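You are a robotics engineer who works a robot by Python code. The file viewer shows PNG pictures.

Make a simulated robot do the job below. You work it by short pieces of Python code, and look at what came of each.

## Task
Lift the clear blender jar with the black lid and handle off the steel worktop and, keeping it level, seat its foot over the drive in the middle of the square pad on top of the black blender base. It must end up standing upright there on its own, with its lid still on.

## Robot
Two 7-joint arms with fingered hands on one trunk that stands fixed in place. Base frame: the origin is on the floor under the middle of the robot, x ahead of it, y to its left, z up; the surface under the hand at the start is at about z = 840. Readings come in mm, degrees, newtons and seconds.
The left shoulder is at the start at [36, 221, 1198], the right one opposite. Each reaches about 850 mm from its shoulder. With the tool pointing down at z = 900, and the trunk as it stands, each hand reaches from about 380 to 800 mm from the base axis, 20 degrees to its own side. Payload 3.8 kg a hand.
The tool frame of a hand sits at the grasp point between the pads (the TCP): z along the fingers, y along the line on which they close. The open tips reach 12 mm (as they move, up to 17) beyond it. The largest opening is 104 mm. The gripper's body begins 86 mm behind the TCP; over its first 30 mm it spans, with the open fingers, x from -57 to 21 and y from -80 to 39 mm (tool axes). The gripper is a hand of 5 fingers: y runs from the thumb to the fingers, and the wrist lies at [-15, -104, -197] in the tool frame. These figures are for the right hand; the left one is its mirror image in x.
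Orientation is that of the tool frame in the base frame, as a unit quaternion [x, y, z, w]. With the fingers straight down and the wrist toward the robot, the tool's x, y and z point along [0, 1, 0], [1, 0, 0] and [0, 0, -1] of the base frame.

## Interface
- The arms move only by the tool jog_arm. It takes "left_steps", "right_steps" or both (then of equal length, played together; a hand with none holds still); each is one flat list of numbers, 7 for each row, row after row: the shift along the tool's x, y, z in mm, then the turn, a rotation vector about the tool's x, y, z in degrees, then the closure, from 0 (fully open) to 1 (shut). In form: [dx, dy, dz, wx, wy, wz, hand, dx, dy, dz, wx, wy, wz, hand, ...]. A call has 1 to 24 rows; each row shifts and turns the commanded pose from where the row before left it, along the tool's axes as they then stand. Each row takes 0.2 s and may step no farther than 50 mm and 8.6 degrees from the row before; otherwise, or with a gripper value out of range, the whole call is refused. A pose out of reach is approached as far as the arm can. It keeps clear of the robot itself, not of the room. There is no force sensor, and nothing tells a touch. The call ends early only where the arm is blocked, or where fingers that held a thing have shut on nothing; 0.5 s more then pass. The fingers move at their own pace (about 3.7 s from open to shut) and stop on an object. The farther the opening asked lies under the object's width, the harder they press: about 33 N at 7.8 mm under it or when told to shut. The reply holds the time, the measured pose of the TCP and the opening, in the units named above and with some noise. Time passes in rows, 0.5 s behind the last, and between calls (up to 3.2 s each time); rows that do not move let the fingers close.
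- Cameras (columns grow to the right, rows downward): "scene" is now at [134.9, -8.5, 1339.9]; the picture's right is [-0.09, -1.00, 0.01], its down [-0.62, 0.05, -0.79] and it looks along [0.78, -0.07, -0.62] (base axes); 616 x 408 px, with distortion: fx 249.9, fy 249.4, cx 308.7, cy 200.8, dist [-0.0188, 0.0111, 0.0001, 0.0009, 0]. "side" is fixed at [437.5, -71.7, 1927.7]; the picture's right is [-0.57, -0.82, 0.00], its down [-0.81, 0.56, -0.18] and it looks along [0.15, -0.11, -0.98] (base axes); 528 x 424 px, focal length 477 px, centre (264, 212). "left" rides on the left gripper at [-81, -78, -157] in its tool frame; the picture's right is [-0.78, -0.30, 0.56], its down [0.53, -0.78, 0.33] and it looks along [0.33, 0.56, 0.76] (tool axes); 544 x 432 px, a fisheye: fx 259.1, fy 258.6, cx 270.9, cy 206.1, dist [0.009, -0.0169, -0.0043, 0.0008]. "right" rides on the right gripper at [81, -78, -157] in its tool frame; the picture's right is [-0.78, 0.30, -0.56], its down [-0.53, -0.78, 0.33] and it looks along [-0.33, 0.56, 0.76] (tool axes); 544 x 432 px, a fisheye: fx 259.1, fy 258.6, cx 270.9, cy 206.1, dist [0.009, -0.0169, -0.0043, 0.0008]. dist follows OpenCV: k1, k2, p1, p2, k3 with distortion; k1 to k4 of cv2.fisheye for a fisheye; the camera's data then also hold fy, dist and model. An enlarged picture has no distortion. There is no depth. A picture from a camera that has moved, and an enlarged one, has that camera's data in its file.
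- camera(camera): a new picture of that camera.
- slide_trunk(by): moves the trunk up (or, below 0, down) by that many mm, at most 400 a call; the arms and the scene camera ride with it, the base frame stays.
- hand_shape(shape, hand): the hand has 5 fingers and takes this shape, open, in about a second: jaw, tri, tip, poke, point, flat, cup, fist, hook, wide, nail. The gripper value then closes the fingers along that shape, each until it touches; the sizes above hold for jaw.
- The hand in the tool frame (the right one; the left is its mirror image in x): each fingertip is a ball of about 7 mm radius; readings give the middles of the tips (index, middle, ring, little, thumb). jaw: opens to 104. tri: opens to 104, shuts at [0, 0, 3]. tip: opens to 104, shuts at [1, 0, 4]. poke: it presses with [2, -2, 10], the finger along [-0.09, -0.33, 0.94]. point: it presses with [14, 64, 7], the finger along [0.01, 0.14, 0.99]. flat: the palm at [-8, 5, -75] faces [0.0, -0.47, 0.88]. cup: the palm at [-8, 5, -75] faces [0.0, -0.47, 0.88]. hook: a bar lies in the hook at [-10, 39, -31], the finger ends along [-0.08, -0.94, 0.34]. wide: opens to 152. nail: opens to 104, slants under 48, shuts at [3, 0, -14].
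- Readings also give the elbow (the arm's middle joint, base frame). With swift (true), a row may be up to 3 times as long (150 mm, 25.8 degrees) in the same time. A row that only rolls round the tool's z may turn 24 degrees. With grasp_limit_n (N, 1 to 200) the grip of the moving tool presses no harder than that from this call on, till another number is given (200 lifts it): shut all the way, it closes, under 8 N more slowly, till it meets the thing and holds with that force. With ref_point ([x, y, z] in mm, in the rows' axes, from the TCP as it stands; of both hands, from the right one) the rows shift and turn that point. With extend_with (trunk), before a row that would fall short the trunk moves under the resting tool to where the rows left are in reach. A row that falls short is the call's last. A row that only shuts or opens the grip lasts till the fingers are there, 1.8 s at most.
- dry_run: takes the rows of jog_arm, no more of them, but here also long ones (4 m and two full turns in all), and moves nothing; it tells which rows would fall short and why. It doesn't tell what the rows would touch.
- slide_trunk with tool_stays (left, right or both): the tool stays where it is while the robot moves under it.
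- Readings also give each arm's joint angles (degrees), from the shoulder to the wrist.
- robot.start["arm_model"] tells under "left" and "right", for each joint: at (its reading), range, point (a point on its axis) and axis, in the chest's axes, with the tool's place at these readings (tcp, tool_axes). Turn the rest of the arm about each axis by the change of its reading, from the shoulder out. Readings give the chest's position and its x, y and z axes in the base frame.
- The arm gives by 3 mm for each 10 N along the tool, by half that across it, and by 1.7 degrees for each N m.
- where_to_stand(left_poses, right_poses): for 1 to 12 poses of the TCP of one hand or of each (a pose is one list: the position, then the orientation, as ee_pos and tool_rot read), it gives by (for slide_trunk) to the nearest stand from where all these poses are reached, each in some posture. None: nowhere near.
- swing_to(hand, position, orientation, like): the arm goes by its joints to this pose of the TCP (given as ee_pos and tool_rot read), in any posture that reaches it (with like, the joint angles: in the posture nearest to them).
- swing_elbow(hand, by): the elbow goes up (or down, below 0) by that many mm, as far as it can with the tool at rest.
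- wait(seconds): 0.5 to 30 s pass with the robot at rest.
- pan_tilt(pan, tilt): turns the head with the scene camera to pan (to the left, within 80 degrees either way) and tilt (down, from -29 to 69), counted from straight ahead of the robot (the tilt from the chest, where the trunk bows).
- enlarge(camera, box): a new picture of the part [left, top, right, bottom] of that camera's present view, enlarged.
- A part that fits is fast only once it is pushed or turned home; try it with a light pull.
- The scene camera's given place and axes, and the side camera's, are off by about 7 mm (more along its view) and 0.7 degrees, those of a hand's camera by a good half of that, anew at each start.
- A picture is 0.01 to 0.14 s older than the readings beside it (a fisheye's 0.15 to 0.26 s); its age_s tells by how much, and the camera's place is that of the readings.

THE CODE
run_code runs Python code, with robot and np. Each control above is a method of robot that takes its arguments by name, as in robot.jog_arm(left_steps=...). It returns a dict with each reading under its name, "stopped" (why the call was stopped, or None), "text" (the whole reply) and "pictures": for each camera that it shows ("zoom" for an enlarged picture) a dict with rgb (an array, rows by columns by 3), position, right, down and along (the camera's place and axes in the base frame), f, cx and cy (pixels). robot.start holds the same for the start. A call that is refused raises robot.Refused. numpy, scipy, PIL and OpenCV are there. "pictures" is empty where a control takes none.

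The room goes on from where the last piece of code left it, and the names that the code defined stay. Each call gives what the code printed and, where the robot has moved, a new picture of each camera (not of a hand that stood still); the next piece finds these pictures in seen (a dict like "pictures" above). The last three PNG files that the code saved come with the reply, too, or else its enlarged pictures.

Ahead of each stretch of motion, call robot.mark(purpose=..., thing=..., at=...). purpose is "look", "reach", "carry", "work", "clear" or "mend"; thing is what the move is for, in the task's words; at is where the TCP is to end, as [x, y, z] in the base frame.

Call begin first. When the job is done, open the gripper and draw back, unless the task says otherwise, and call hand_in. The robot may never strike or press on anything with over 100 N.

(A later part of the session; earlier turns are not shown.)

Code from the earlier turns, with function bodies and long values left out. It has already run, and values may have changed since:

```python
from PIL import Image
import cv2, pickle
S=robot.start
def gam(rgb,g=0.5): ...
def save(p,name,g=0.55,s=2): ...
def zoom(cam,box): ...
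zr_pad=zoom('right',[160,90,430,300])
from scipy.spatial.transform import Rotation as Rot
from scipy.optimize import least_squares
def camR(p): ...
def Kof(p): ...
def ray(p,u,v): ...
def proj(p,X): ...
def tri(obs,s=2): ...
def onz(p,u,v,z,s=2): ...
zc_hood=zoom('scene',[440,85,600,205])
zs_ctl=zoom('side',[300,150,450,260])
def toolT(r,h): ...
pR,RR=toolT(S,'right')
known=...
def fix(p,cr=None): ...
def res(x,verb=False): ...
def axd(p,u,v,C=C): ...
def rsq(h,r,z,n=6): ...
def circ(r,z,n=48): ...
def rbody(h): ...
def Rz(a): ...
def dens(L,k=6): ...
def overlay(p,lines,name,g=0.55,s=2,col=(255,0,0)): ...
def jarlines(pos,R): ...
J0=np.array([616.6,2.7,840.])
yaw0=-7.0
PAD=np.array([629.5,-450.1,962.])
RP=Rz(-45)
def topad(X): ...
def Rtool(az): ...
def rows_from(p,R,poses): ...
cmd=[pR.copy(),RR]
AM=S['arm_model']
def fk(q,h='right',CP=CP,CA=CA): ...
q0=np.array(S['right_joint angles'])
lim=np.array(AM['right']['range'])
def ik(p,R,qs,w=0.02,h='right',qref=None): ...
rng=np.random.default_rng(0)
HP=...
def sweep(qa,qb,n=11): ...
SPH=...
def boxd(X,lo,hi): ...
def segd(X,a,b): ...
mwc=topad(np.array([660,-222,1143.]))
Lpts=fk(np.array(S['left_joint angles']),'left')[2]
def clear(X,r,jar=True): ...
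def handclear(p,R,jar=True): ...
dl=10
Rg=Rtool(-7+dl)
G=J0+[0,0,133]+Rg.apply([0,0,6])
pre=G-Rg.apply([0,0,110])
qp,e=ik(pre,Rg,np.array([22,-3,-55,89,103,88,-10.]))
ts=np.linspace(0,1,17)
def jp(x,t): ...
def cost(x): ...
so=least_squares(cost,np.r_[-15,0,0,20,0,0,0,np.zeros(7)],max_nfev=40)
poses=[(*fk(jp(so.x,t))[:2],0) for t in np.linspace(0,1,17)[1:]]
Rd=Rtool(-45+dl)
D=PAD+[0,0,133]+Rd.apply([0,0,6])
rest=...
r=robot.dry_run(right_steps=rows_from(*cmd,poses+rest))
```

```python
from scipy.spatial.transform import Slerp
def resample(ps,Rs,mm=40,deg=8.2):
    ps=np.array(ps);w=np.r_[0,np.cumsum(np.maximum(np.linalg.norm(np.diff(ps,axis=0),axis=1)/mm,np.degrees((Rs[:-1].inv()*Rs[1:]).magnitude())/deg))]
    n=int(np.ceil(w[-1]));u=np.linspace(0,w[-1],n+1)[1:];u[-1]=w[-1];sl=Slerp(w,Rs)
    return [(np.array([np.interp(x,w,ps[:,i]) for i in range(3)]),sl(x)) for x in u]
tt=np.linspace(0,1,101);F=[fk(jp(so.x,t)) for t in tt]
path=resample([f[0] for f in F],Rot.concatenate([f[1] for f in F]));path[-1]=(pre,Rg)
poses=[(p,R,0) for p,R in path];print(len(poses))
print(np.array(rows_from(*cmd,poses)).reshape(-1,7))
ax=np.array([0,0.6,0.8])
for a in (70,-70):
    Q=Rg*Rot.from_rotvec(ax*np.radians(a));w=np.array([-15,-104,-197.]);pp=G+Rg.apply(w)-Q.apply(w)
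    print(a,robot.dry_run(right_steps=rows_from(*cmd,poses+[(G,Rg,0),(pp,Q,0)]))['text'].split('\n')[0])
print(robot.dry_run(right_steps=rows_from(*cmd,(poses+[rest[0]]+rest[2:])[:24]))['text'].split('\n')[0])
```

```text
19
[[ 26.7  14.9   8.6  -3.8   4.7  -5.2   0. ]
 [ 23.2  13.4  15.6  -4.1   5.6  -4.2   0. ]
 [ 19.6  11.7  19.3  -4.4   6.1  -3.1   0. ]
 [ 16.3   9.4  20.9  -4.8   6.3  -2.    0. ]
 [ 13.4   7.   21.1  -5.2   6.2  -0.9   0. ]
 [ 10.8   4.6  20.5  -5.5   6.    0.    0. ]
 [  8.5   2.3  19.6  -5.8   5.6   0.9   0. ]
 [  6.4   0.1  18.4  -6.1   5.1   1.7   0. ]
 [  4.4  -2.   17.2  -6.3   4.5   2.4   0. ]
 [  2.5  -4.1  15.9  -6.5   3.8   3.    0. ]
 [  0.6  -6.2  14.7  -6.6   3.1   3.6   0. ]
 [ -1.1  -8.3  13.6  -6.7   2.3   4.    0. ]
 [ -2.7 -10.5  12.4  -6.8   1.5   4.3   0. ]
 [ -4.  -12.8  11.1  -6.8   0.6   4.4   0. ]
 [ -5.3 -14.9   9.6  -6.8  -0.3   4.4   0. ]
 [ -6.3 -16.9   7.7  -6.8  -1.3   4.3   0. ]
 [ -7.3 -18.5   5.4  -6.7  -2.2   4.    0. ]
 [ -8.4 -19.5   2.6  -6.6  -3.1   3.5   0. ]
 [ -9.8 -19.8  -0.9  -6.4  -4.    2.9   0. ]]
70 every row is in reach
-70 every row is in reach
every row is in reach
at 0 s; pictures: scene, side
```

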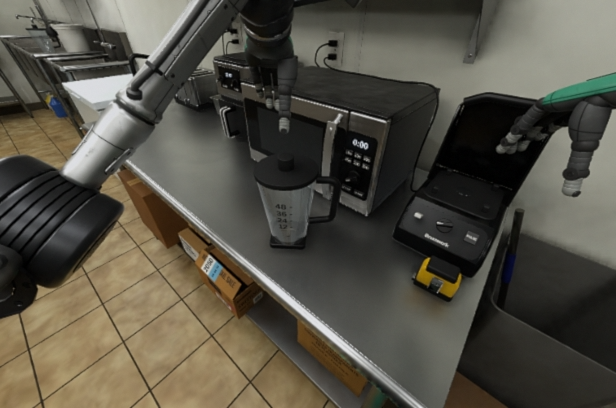

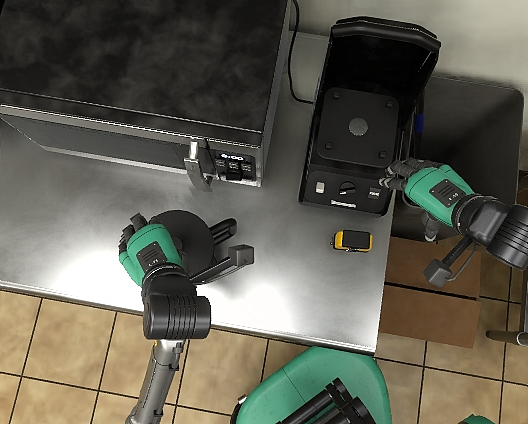

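```python
def go(poses,**kw):
    global cmd,last
    r=robot.jog_arm(right_steps=rows_from(*cmd,poses),**kw);last=r
    cmd=[np.array(poses[-1][0],float),poses[-1][1]]
    p,R=toolT(r,'right');print(r['text']);print('stopped',r['stopped'],'err',p-cmd[0],np.degrees((R*cmd[1].inv()).as_rotvec()))
    return r
robot.mark(purpose='reach',thing='clear blender jar',at=[float(v) for v in pre])
r=robot.hand_shape(shape='wide',hand='right');print(r['right_fingertips'],r['right_grip_width'],r['right_ee_pos'],r['right_tool_rot'])
assert np.linalg.norm(np.array(r['right_ee_pos'])-cmd[0])<4
r=go([(p,R,0.05) for p,R in path])
```

```text
[[5.5, 82.4, -14.5], [-11.5, 81.8, -13.1], [-28.1, 81.7, -16.0], [-45.5, 74.3, -34.7], [-1.6, -82.9, -13.7]] 150.6 [429.8, -357.3, 1155.1] [0.707, 0.707, 0.001, 0.0]
clock: 6.0
left_ee_pos: [587.3, 1.3, 1177.3]
left_tool_rot: [0.707, 0.707, 0.0, 0.0]
left_grip_width: 103.5
left_shape: jaw
left_fingertips: [[-5.0, 57.7, 2.4], [10.8, 58.5, 3.7], [27.7, 60.1, 0.5], [42.8, 56.3, -18.7], [0.6, -58.7, 2.0]]
left_joint angles: [85.4, 4.4, -43.2, 77.1, 32.1, -106.8, 42.6]
left_elbow: [327.0, 224.3, 1168.3]
right_ee_pos: [514.1, -3.3, 974.5]
right_tool_rot: [0.708, 0.017, 0.706, -0.016]
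right_grip_width: 143.6
right_shape: wide
right_fingertips: [[5.3, 78.1, -11.3], [-11.2, 78.7, -8.6], [-28.1, 79.8, -13.2], [-44.4, 74.4, -32.9], [-0.8, -79.8, -11.3]]
right_joint angles: [16.8, -6.3, -51.6, 89.9, 96.1, 87.2, -12.2]
right_elbow: [112.0, -165.2, 921.6]
right joints allow a turn about the tool's z of: [30.0, -160.0]
trunk travel left (down, up): [-273.0, 184.0]
chest position: [-2.6, -0.5, 1201.2]
chest axes: [[0.996, 0.0, -0.0897], [0.0, 1.0, 0.0004], [0.0897, -0.0004, 0.996]]
head pan, tilt: [-5.0, 32.9]
stopped None err [ 1.4 -0.6  1.5] [-0.1  0.2 -0.3]
at 6 s; pictures: scene, right, side
```

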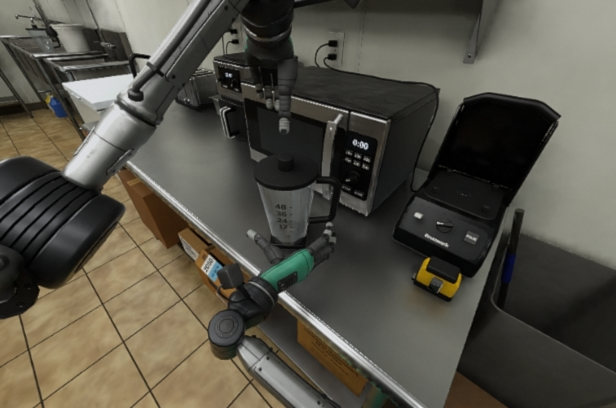

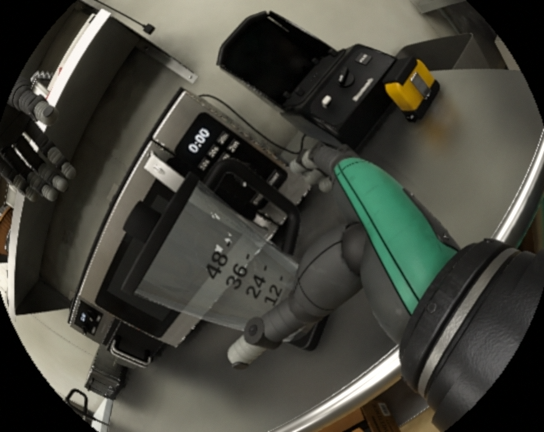

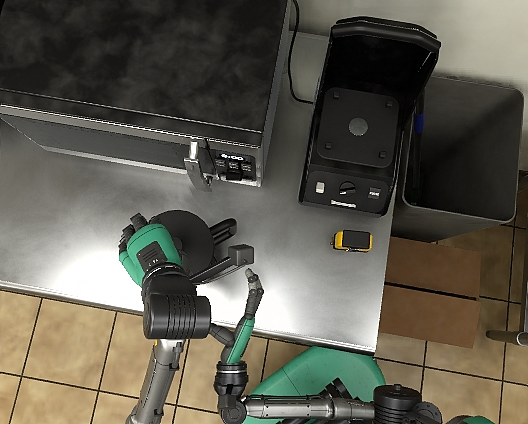

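```python
def zoom(cam,box):
    global last
    r=robot.enlarge(camera=cam,box=box);p=r['pictures']['zoom'];p['cam']=cam;p['r']={k:v for k,v in r.items() if k!='pictures'};return p
def pic(cam):
    r=robot.camera(camera=cam);p=r['pictures'][cam];p['cam']=cam;p['r']={k:v for k,v in r.items() if k!='pictures'};return p
pl=pic('left');pr=pic('right');print(pr['r'])
p,R=toolT(last,'right')
zl=zoom('left',[270,220,470,432])
tips=R.apply(np.array(last['right_fingertips']))+p
gh=[(circ(60,0)+p+R.apply([0,0,-6]),(0,255,0)),(circ(9,0)+p+R.apply([0,0,-6])+Rz(yaw0).apply([0,-111,0]),(0,255,0))]+[(circ(7,0)+t,(0,0,255)) for t in tips]
overlay(zl,jarlines(J0,Rz(yaw0))+gh,'a.png');overlay(pr,jarlines(J0,Rz(yaw0)),'b.png')
overlay(zoom('scene',[200,150,370,330]),jarlines(J0,Rz(yaw0))+gh,'c.png')
```

```text
{'stopped': None, 'text': 'taken', 'taken': ''}
at 6 s; pictures: a.png, b.png, c.png
```

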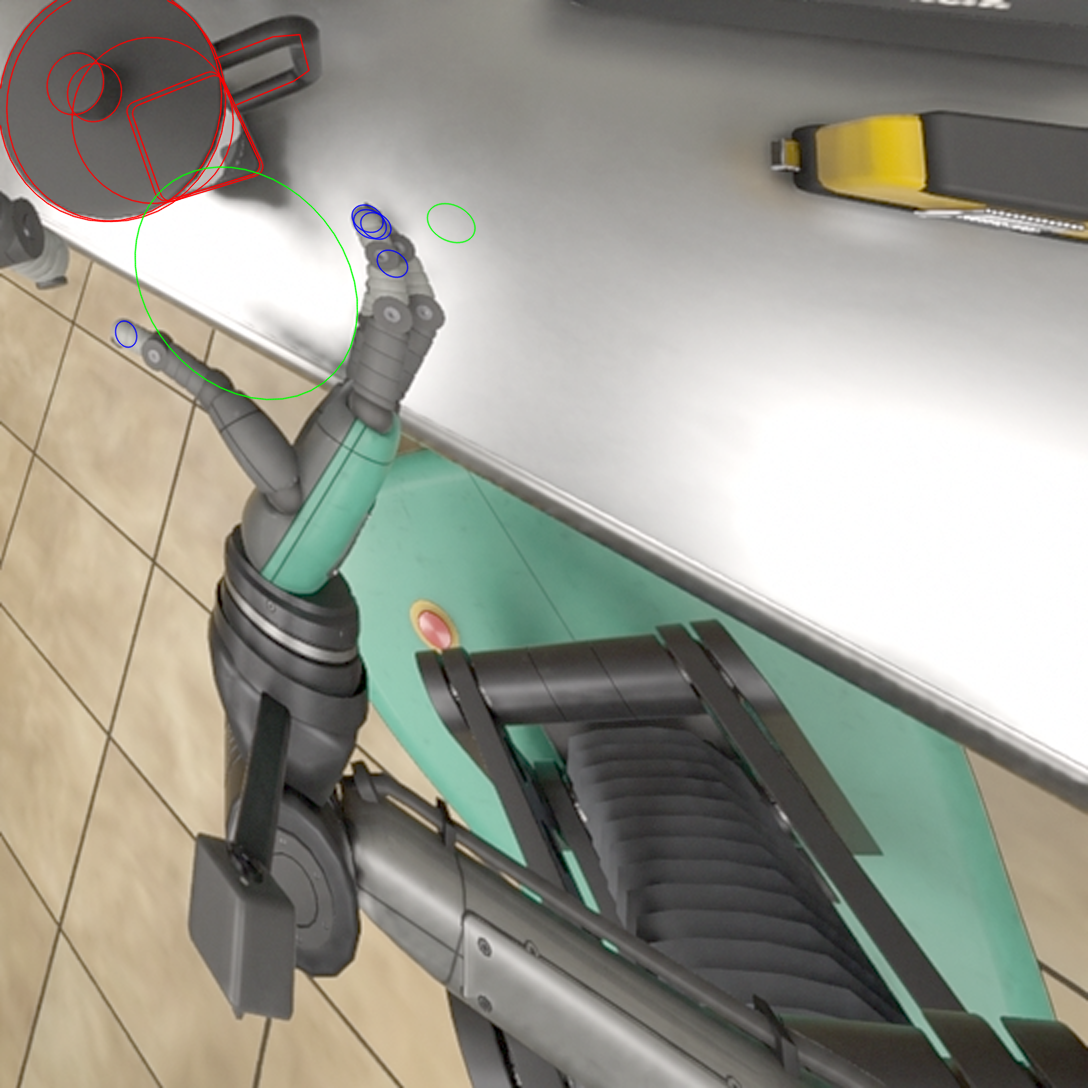

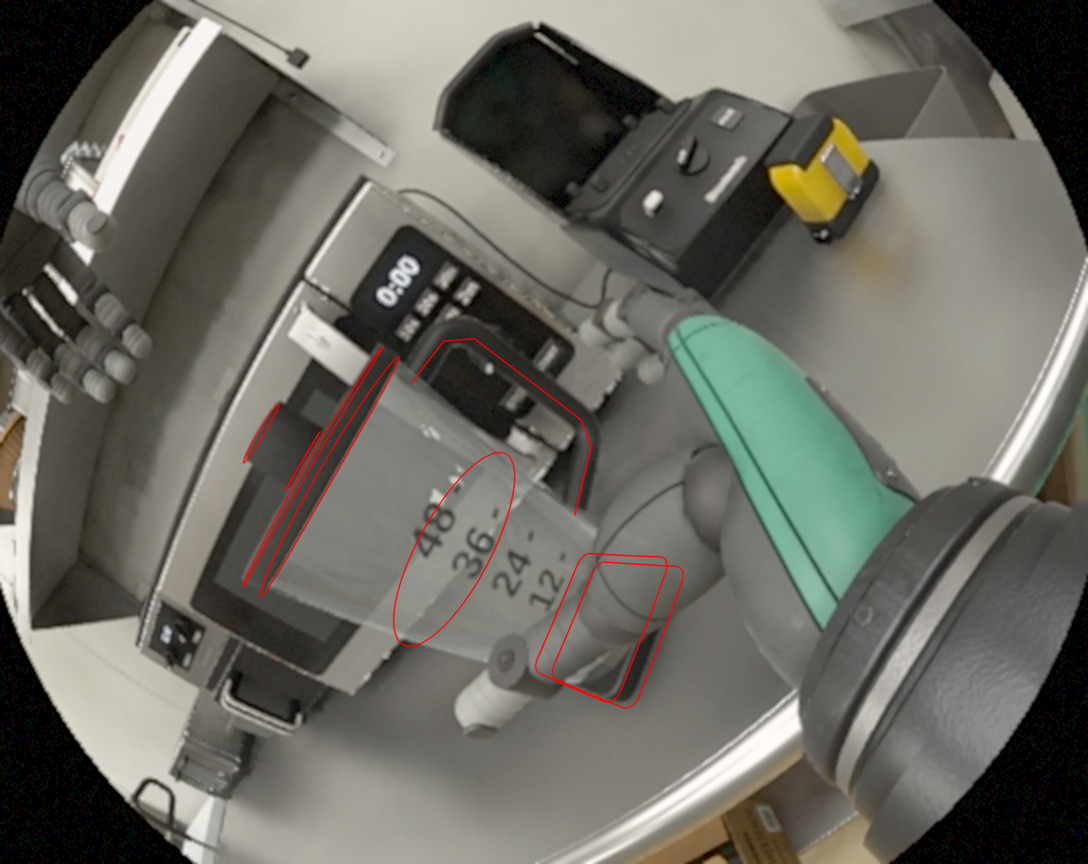

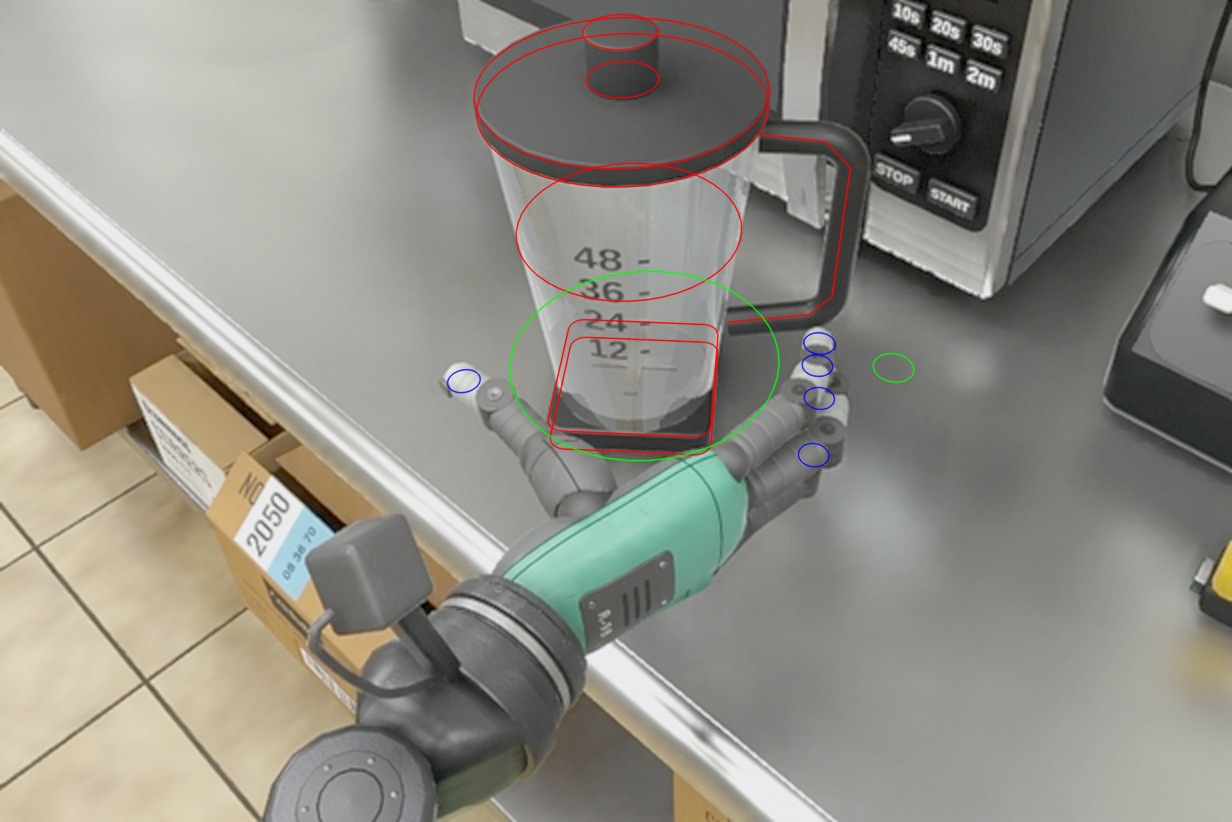

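```python
for n,o in dict(thIP=[(zc_hood,960,609),(zs_ctl,897,637),(zr_pad,342,968)],iDIP=[(zc_hood,511,391),(zs_ctl,590,278),(zr_pad,468,516)],iPIP=[(zc_hood,584,306),(zs_ctl,633,290),(zr_pad,517,491)],thMCP=[(zc_hood,1058,412),(zr_pad,490,905)]).items():
    X,e=tri([(fix(a),u,v) for a,u,v in o]);print('jaw',n,RR.inv().apply(X-pR),e)
def rectify(pc,fn,n=1000,g=0.55):
    jj,ii=np.meshgrid(np.arange(n),np.arange(n));X=fn(jj.ravel(),ii.ravel());uv=proj(fix(pc),X).astype(np.float32).reshape(n,n,2)-0.5
    return cv2.remap(gam(pc['rgb'],g),uv[...,0],uv[...,1],cv2.INTER_CUBIC)
uv=proj(fix(pl),R.apply([[0,-100,10],[0,110,10],[0,-70,-140],[0,90,-110]])+p);print(uv)
zl2=zoom('left',[int(uv[:,0].min()),int(uv[:,1].min()),int(uv[:,0].max()),int(uv[:,1].max())])
im=rectify(zl2,lambda j,i:R.apply(np.c_[np.full(len(j),4.),(j-500)/4,(300-i)/4])+p)
for k in range(-120,121,20):
    cv2.line(im,(500+4*k,0),(500+4*k,999),(120,160,255),1);cv2.putText(im,str(k),(500+4*k,15),0,.45,(0,0,255))
for k in range(-160,61,20):
    cv2.line(im,(0,300-4*k),(999,300-4*k),(120,160,255),1);cv2.putText(im,str(k),(0,300-4*k),0,.45,(0,0,255))
cv2.circle(im,(500,300),240,(0,200,0),1,cv2.LINE_AA)
Image.fromarray(im).save('a.png')
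```

```text
jaw thIP [  9.4 -52.1 -18.5] [0.4 0.2 0.4]
jaw iDIP [ 13.1  54.6 -11.6] [0.4 0.2 0.4]
jaw iPIP [ 15.7  45.5 -36.2] [0.7 0.3 0.8]
jaw thMCP [  6.3 -42.2 -52.1] [0.9 0.9]
[[308.8 346.4]
 [439.2 272.5]
 [365.  425.6]
 [465.9 357. ]]
at 6 s; pictures: a.png
```

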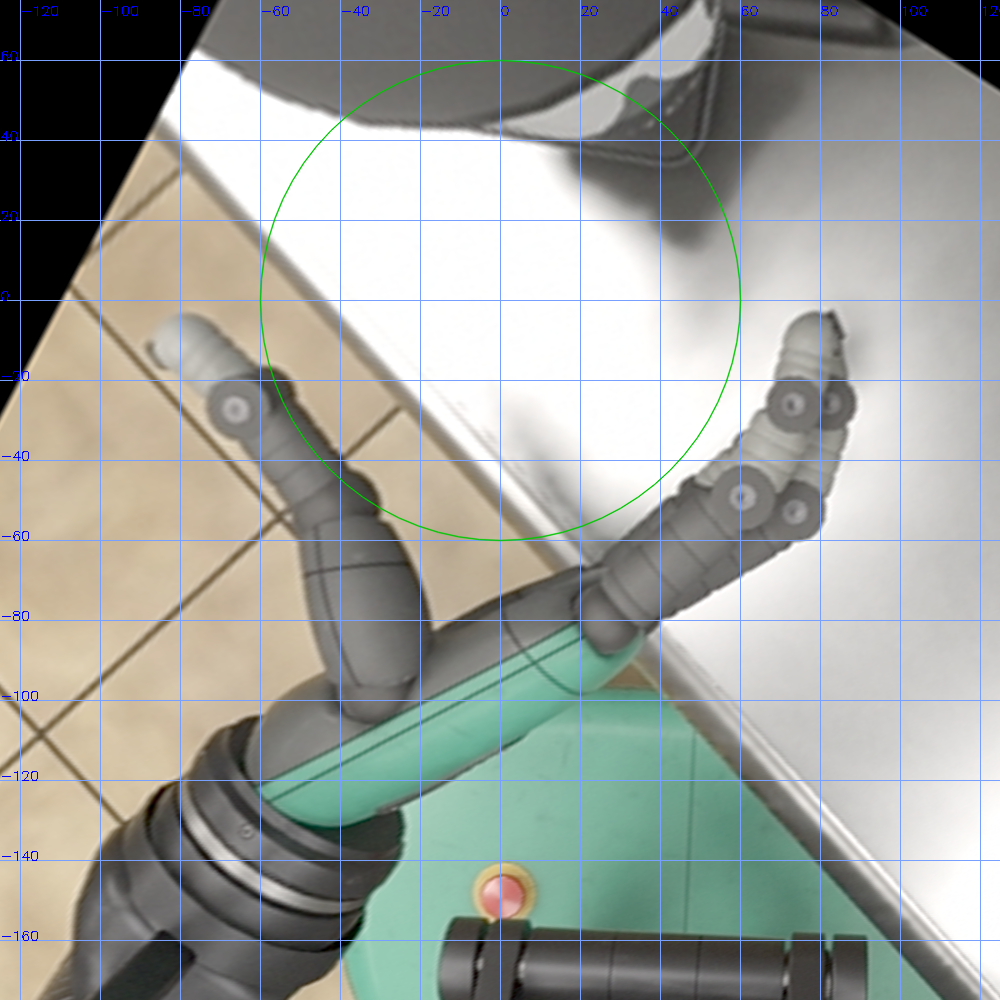

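```python
G=J0+[0,0,117]-Rg.apply([0,2,6.5])
off=np.array([1.2,-0.5,1.2])
Gc=G-off
robot.mark(purpose='reach',thing='clear blender jar',at=[float(v) for v in G])
a=cmd[0].copy();poses=[]
for s,sz in zip([.15,.38,.6,.78,.9,.97,1],[.25,.58,.85,1,1,1,1]):
    d=Rg.inv().apply(Gc-a);poses.append((a+Rg.apply(d*[sz,sz,s]),Rg,0.05))
r=go(poses)
zl=zoom('left',[270,190,430,350]);overlay(zl,jarlines(J0,Rz(yaw0)),'a.png')
zr=zoom('right',[60,90,380,400]);overlay(zr,jarlines(J0,Rz(yaw0)),'b.png')
zc=zoom('scene',[245,148,345,255]);overlay(zc,jarlines(J0,Rz(yaw0)),'c.png')
```

```text
clock: 7.9
left_ee_pos: [587.1, 1.9, 1177.8]
left_tool_rot: [0.707, 0.707, 0.0, 0.0]
left_grip_width: 103.5
left_shape: jaw
left_fingertips: [[-5.0, 57.7, 2.4], [10.8, 58.5, 3.7], [27.7, 60.1, 0.5], [42.8, 56.3, -18.7], [0.6, -58.7, 2.0]]
left_joint angles: [85.5, 4.4, -43.1, 77.2, 32.2, -106.9, 42.6]
left_elbow: [327.0, 224.3, 1168.3]
right_ee_pos: [610.7, 4.3, 955.2]
right_tool_rot: [0.708, 0.019, 0.706, -0.016]
right_grip_width: 143.6
right_shape: wide
right_fingertips: [[5.3, 78.1, -11.3], [-11.2, 78.7, -8.6], [-28.1, 79.8, -13.2], [-44.4, 74.4, -32.9], [-0.8, -79.8, -11.3]]
right_joint angles: [41.2, -5.4, -61.7, 65.7, 118.8, 91.2, 0.7]
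right_elbow: [217.7, -168.0, 974.2]
right joints allow a turn about the tool's z of: [100.0, -210.0]
trunk travel left (down, up): [-273.0, 184.0]
chest position: [-2.3, -0.1, 1200.6]
chest axes: [[0.9959, 0.0, -0.0904], [0.0, 1.0, 0.0], [0.0904, 0.0, 0.9959]]
head pan, tilt: [-5.0, 32.9]
stopped None err [ 1.9 -0.6 -0.6] [-0.2  0.2 -0.2]
at 8 s; pictures: scene, right, side, a.png, b.png, c.png
```

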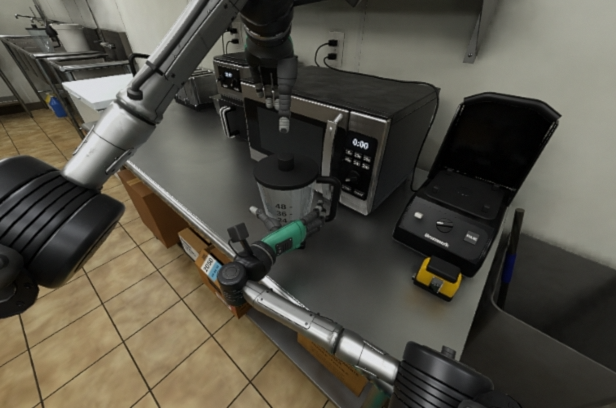

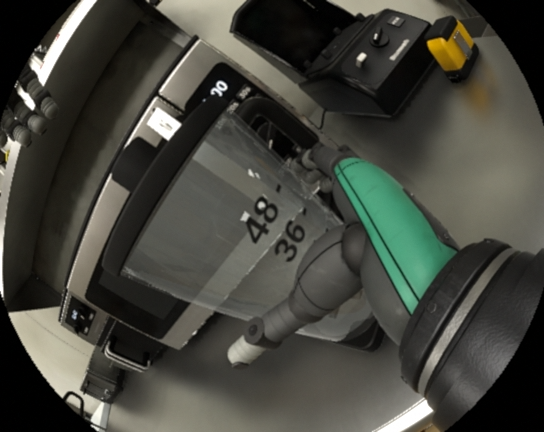

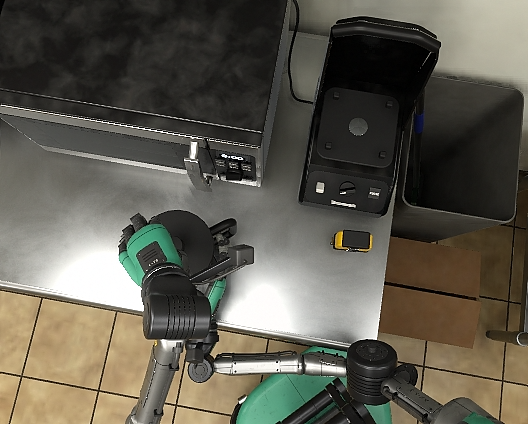

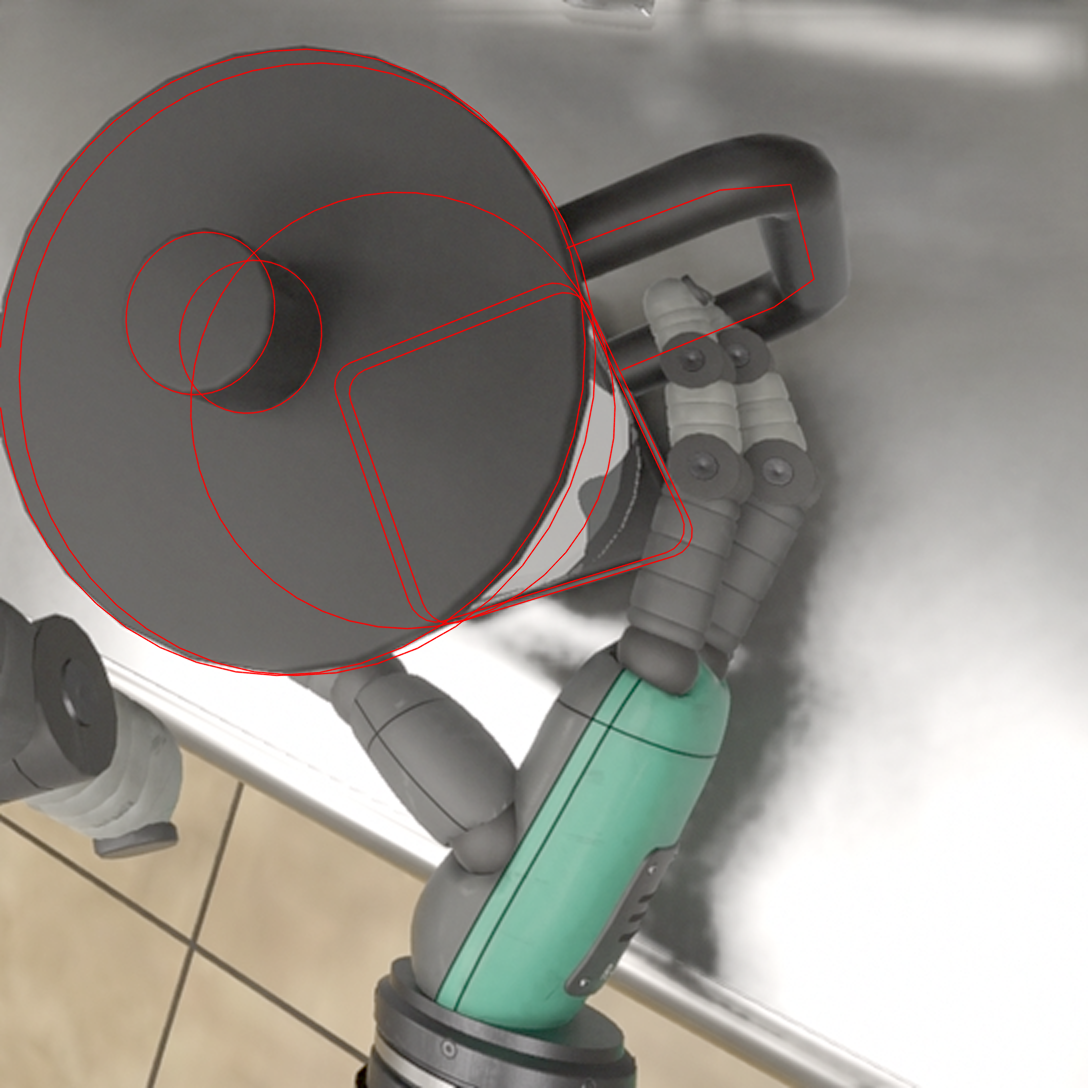

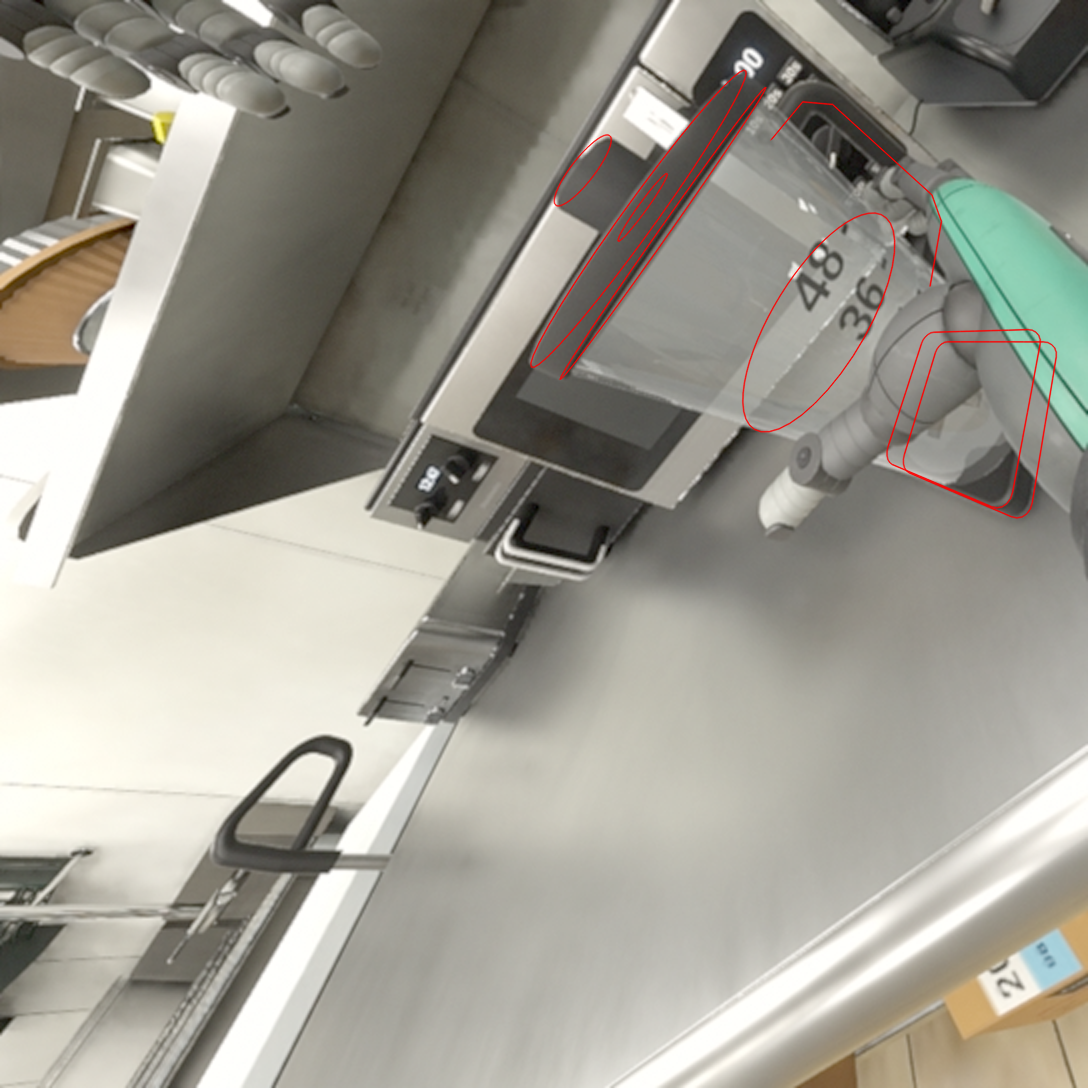

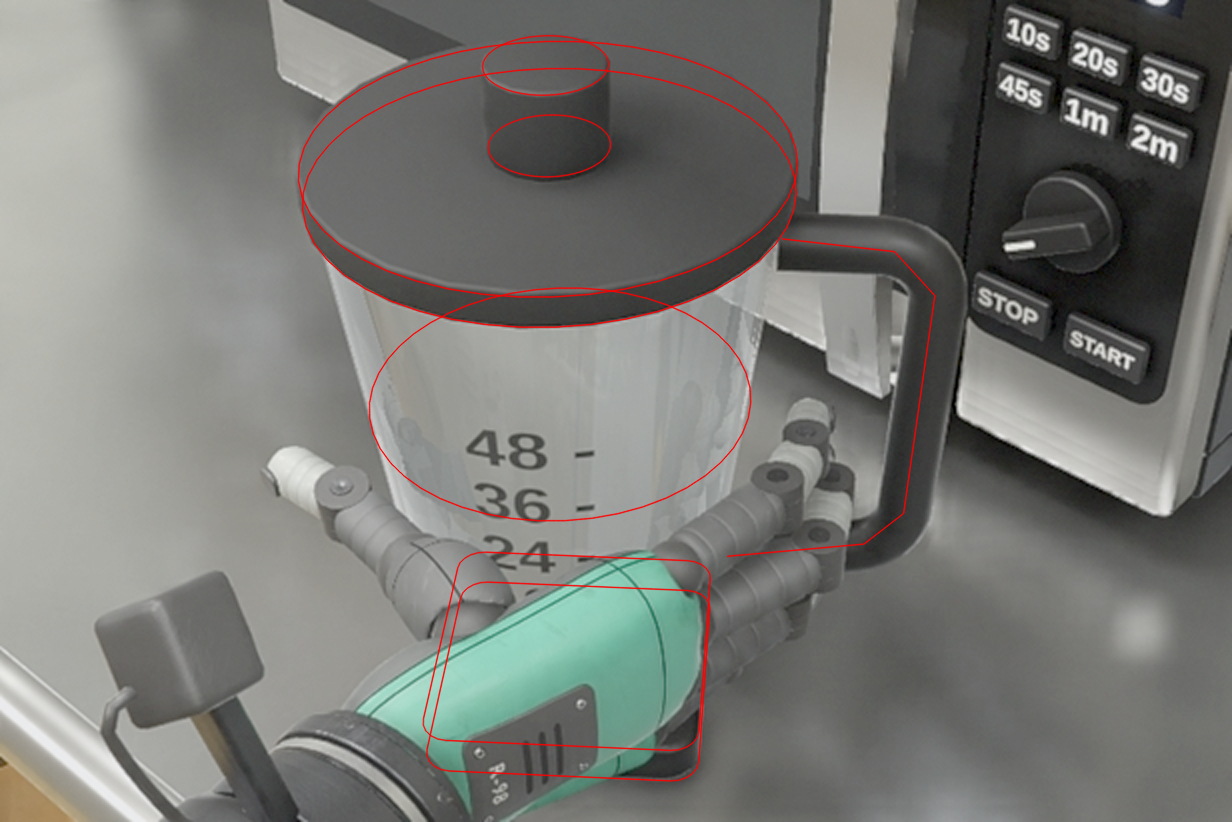

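```python
r=go([(cmd[0],cmd[1],0.38)])
zl=zoom('left',[255,180,425,350]);overlay(zl,jarlines(J0,Rz(yaw0)),'a.png')
zc=zoom('scene',[245,148,345,255]);overlay(zc,jarlines(J0,Rz(yaw0)),'c.png')
```

```text
clock: 9.6
left_ee_pos: [586.9, 1.9, 1177.9]
left_tool_rot: [0.707, 0.707, 0.0, 0.0]
left_grip_width: 103.5
left_shape: jaw
left_fingertips: [[-5.0, 57.7, 2.4], [10.8, 58.5, 3.7], [27.7, 60.1, 0.5], [42.8, 56.3, -18.7], [0.6, -58.7, 2.0]]
left_joint angles: [85.5, 4.4, -43.1, 77.2, 32.2, -106.9, 42.6]
left_elbow: [327.0, 224.3, 1168.3]
right_ee_pos: [610.4, 4.5, 954.7]
right_tool_rot: [0.708, 0.02, 0.706, -0.014]
right_grip_width: 106.3
right_shape: wide
right_fingertips: [[4.0, 59.7, 1.5], [-12.2, 57.6, 4.5], [-27.5, 55.2, 0.4], [-43.0, 50.2, -16.1], [-0.1, -60.2, 0.0]]
right_joint angles: [41.2, -5.5, -61.8, 65.5, 118.6, 91.2, 0.7]
right_elbow: [216.2, -167.0, 973.0]
right joints allow a turn about the tool's z of: [100.0, -210.0]
trunk travel left (down, up): [-273.0, 184.0]
chest position: [-2.5, -0.0, 1200.6]
chest axes: [[0.9959, 0.0001, -0.0903], [-0.0001, 1.0, -0.0001], [0.0903, 0.0001, 0.9959]]
head pan, tilt: [-5.0, 32.9]
stopped None err [ 1.6 -0.4 -1.1] [-0.5  0.1 -0.2]
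at 10 s; pictures: scene, right, side, a.png, c.png
```

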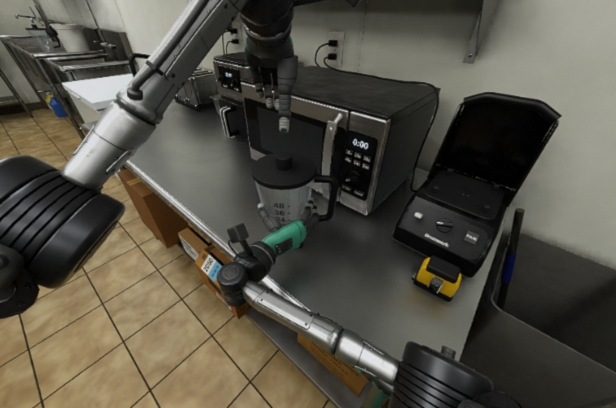

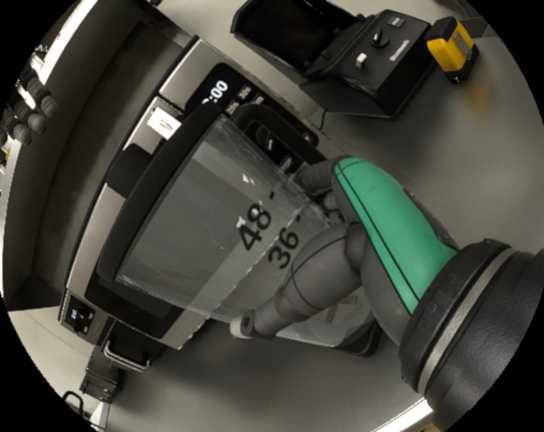

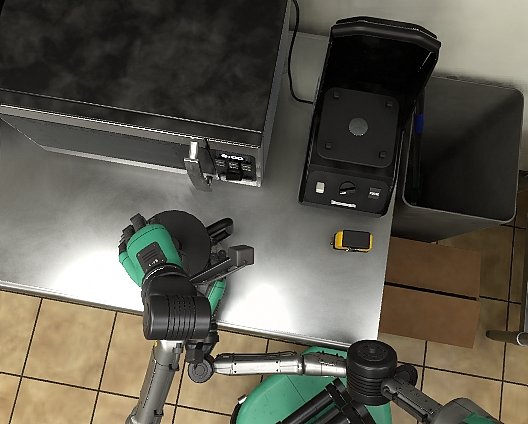

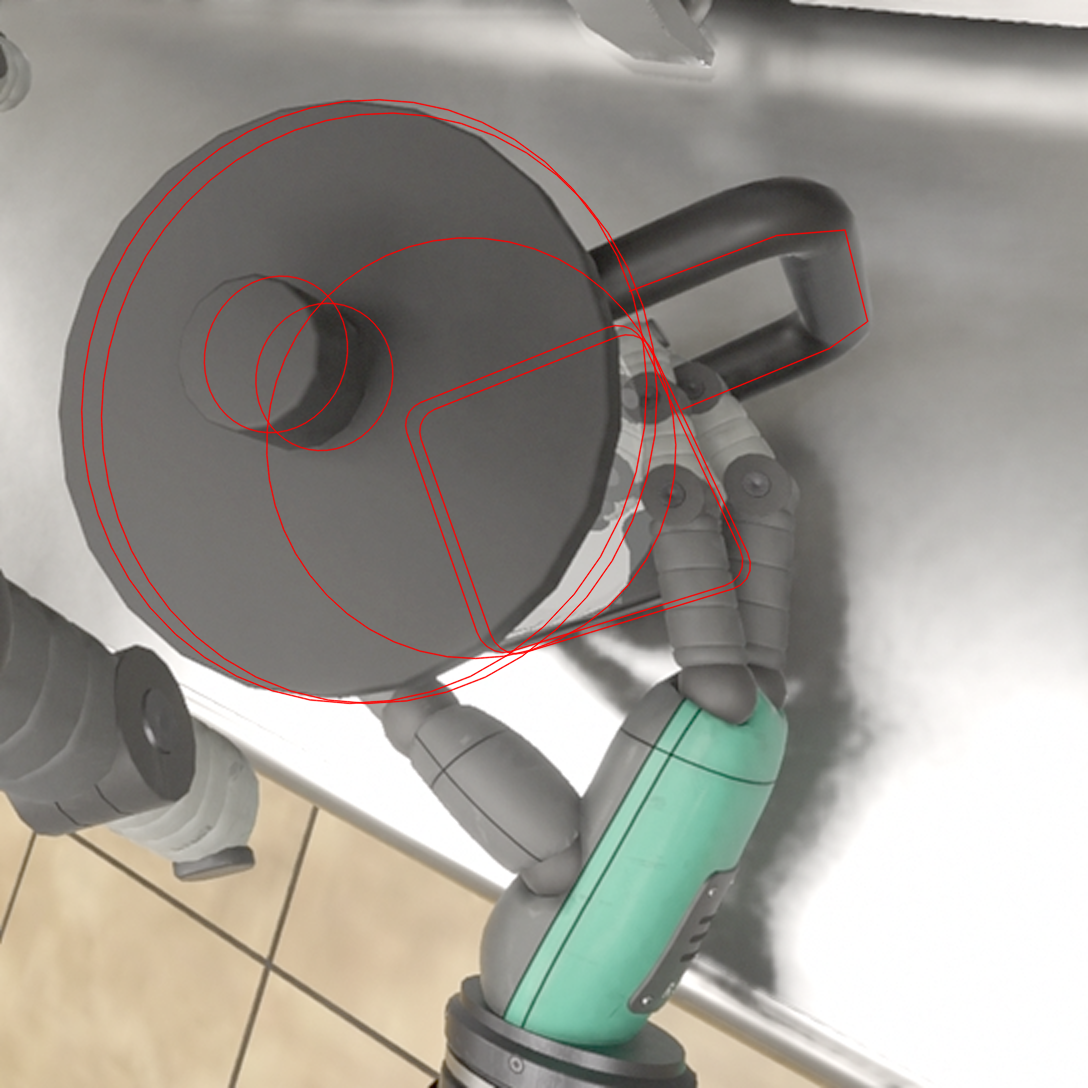

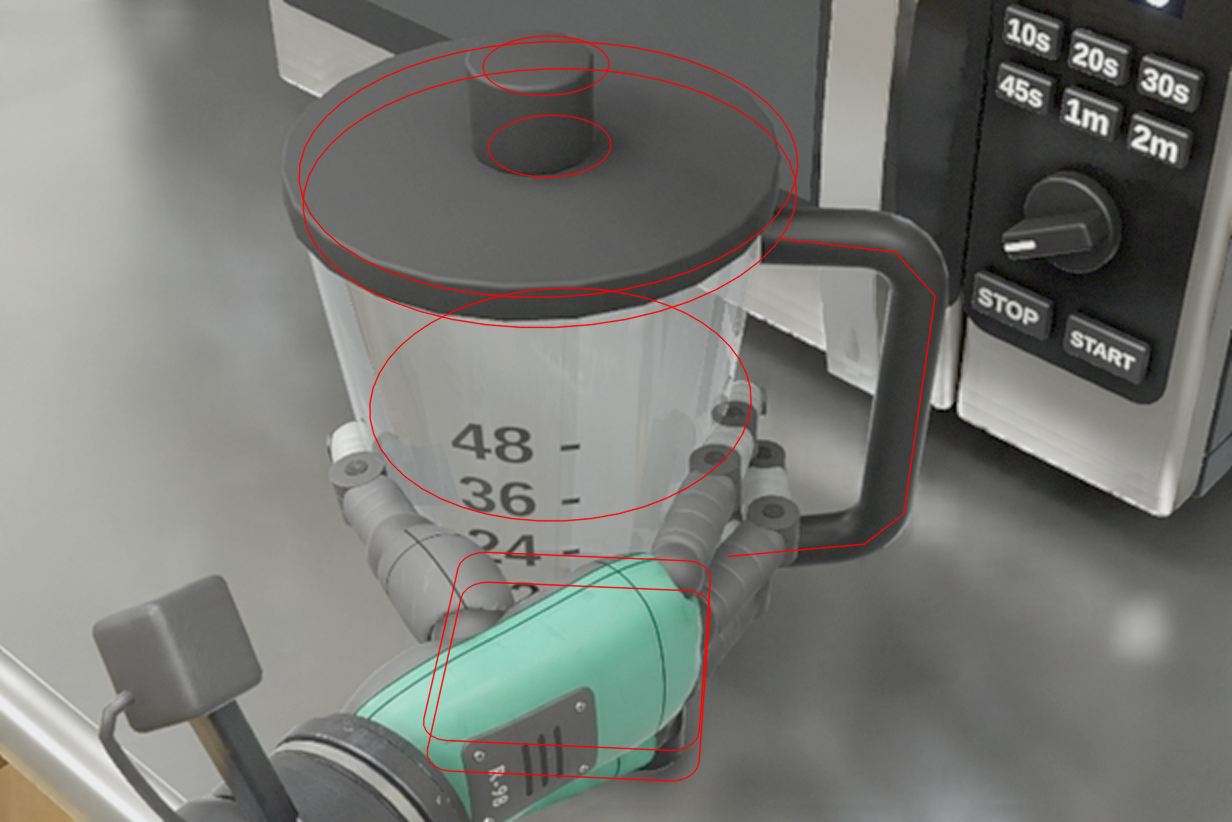

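```python
zr_before=zoom('right',[200,130,390,380])
a=cmd[0].copy()
robot.mark(purpose='carry',thing='clear blender jar',at=[float(v) for v in a+[0,0,30]])
r=go([(a+[0,0,h],Rg,0.45) for h in (3,9,17,25,30)])
zl=zoom('left',[235,180,425,350]);save(zl,'a.png')
zr=zoom('right',[200,130,390,380]);Image.fromarray(np.hstack([gam(zr_before['rgb']),gam(zr['rgb'])])).save('b.png')
zc=zoom('scene',[240,135,345,255]);save(zc,'c.png')
```

```text
clock: 11.8
left_ee_pos: [587.6, 2.2, 1177.7]
left_tool_rot: [0.707, 0.707, -0.001, -0.001]
left_grip_width: 103.5
left_shape: jaw
left_fingertips: [[-5.0, 57.7, 2.4], [10.8, 58.5, 3.7], [27.7, 60.1, 0.5], [42.8, 56.3, -18.7], [0.6, -58.7, 2.0]]
left_joint angles: [85.5, 4.4, -43.1, 77.2, 32.2, -106.9, 42.6]
left_elbow: [327.0, 224.3, 1168.3]
right_ee_pos: [608.8, 4.8, 985.3]
right_tool_rot: [0.709, 0.017, 0.705, -0.017]
right_grip_width: 96.6
right_shape: wide
right_fingertips: [[4.0, 59.7, 1.5], [-11.8, 57.9, 4.2], [-27.7, 56.3, 0.5], [-43.0, 50.2, -16.1], [-2.5, -60.7, 0.9]]
right_joint angles: [47.6, -1.8, -68.4, 71.3, 128.3, 97.1, -1.2]
right_elbow: [241.0, -186.0, 989.5]
right joints allow a turn about the tool's z of: [100.0, -210.0]
trunk travel left (down, up): [-273.0, 184.0]
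chest position: [-2.4, 0.4, 1200.5]
chest axes: [[0.9958, 0.0, -0.091], [0.0, 1.0, 0.0], [0.091, 0.0, 0.9958]]
head pan, tilt: [-5.0, 32.9]
stopped None err [-0.  -0.1 -0.5] [-0.   0.3 -0.2]
at 12 s; pictures: scene, right, side, a.png, b.png, c.png
```

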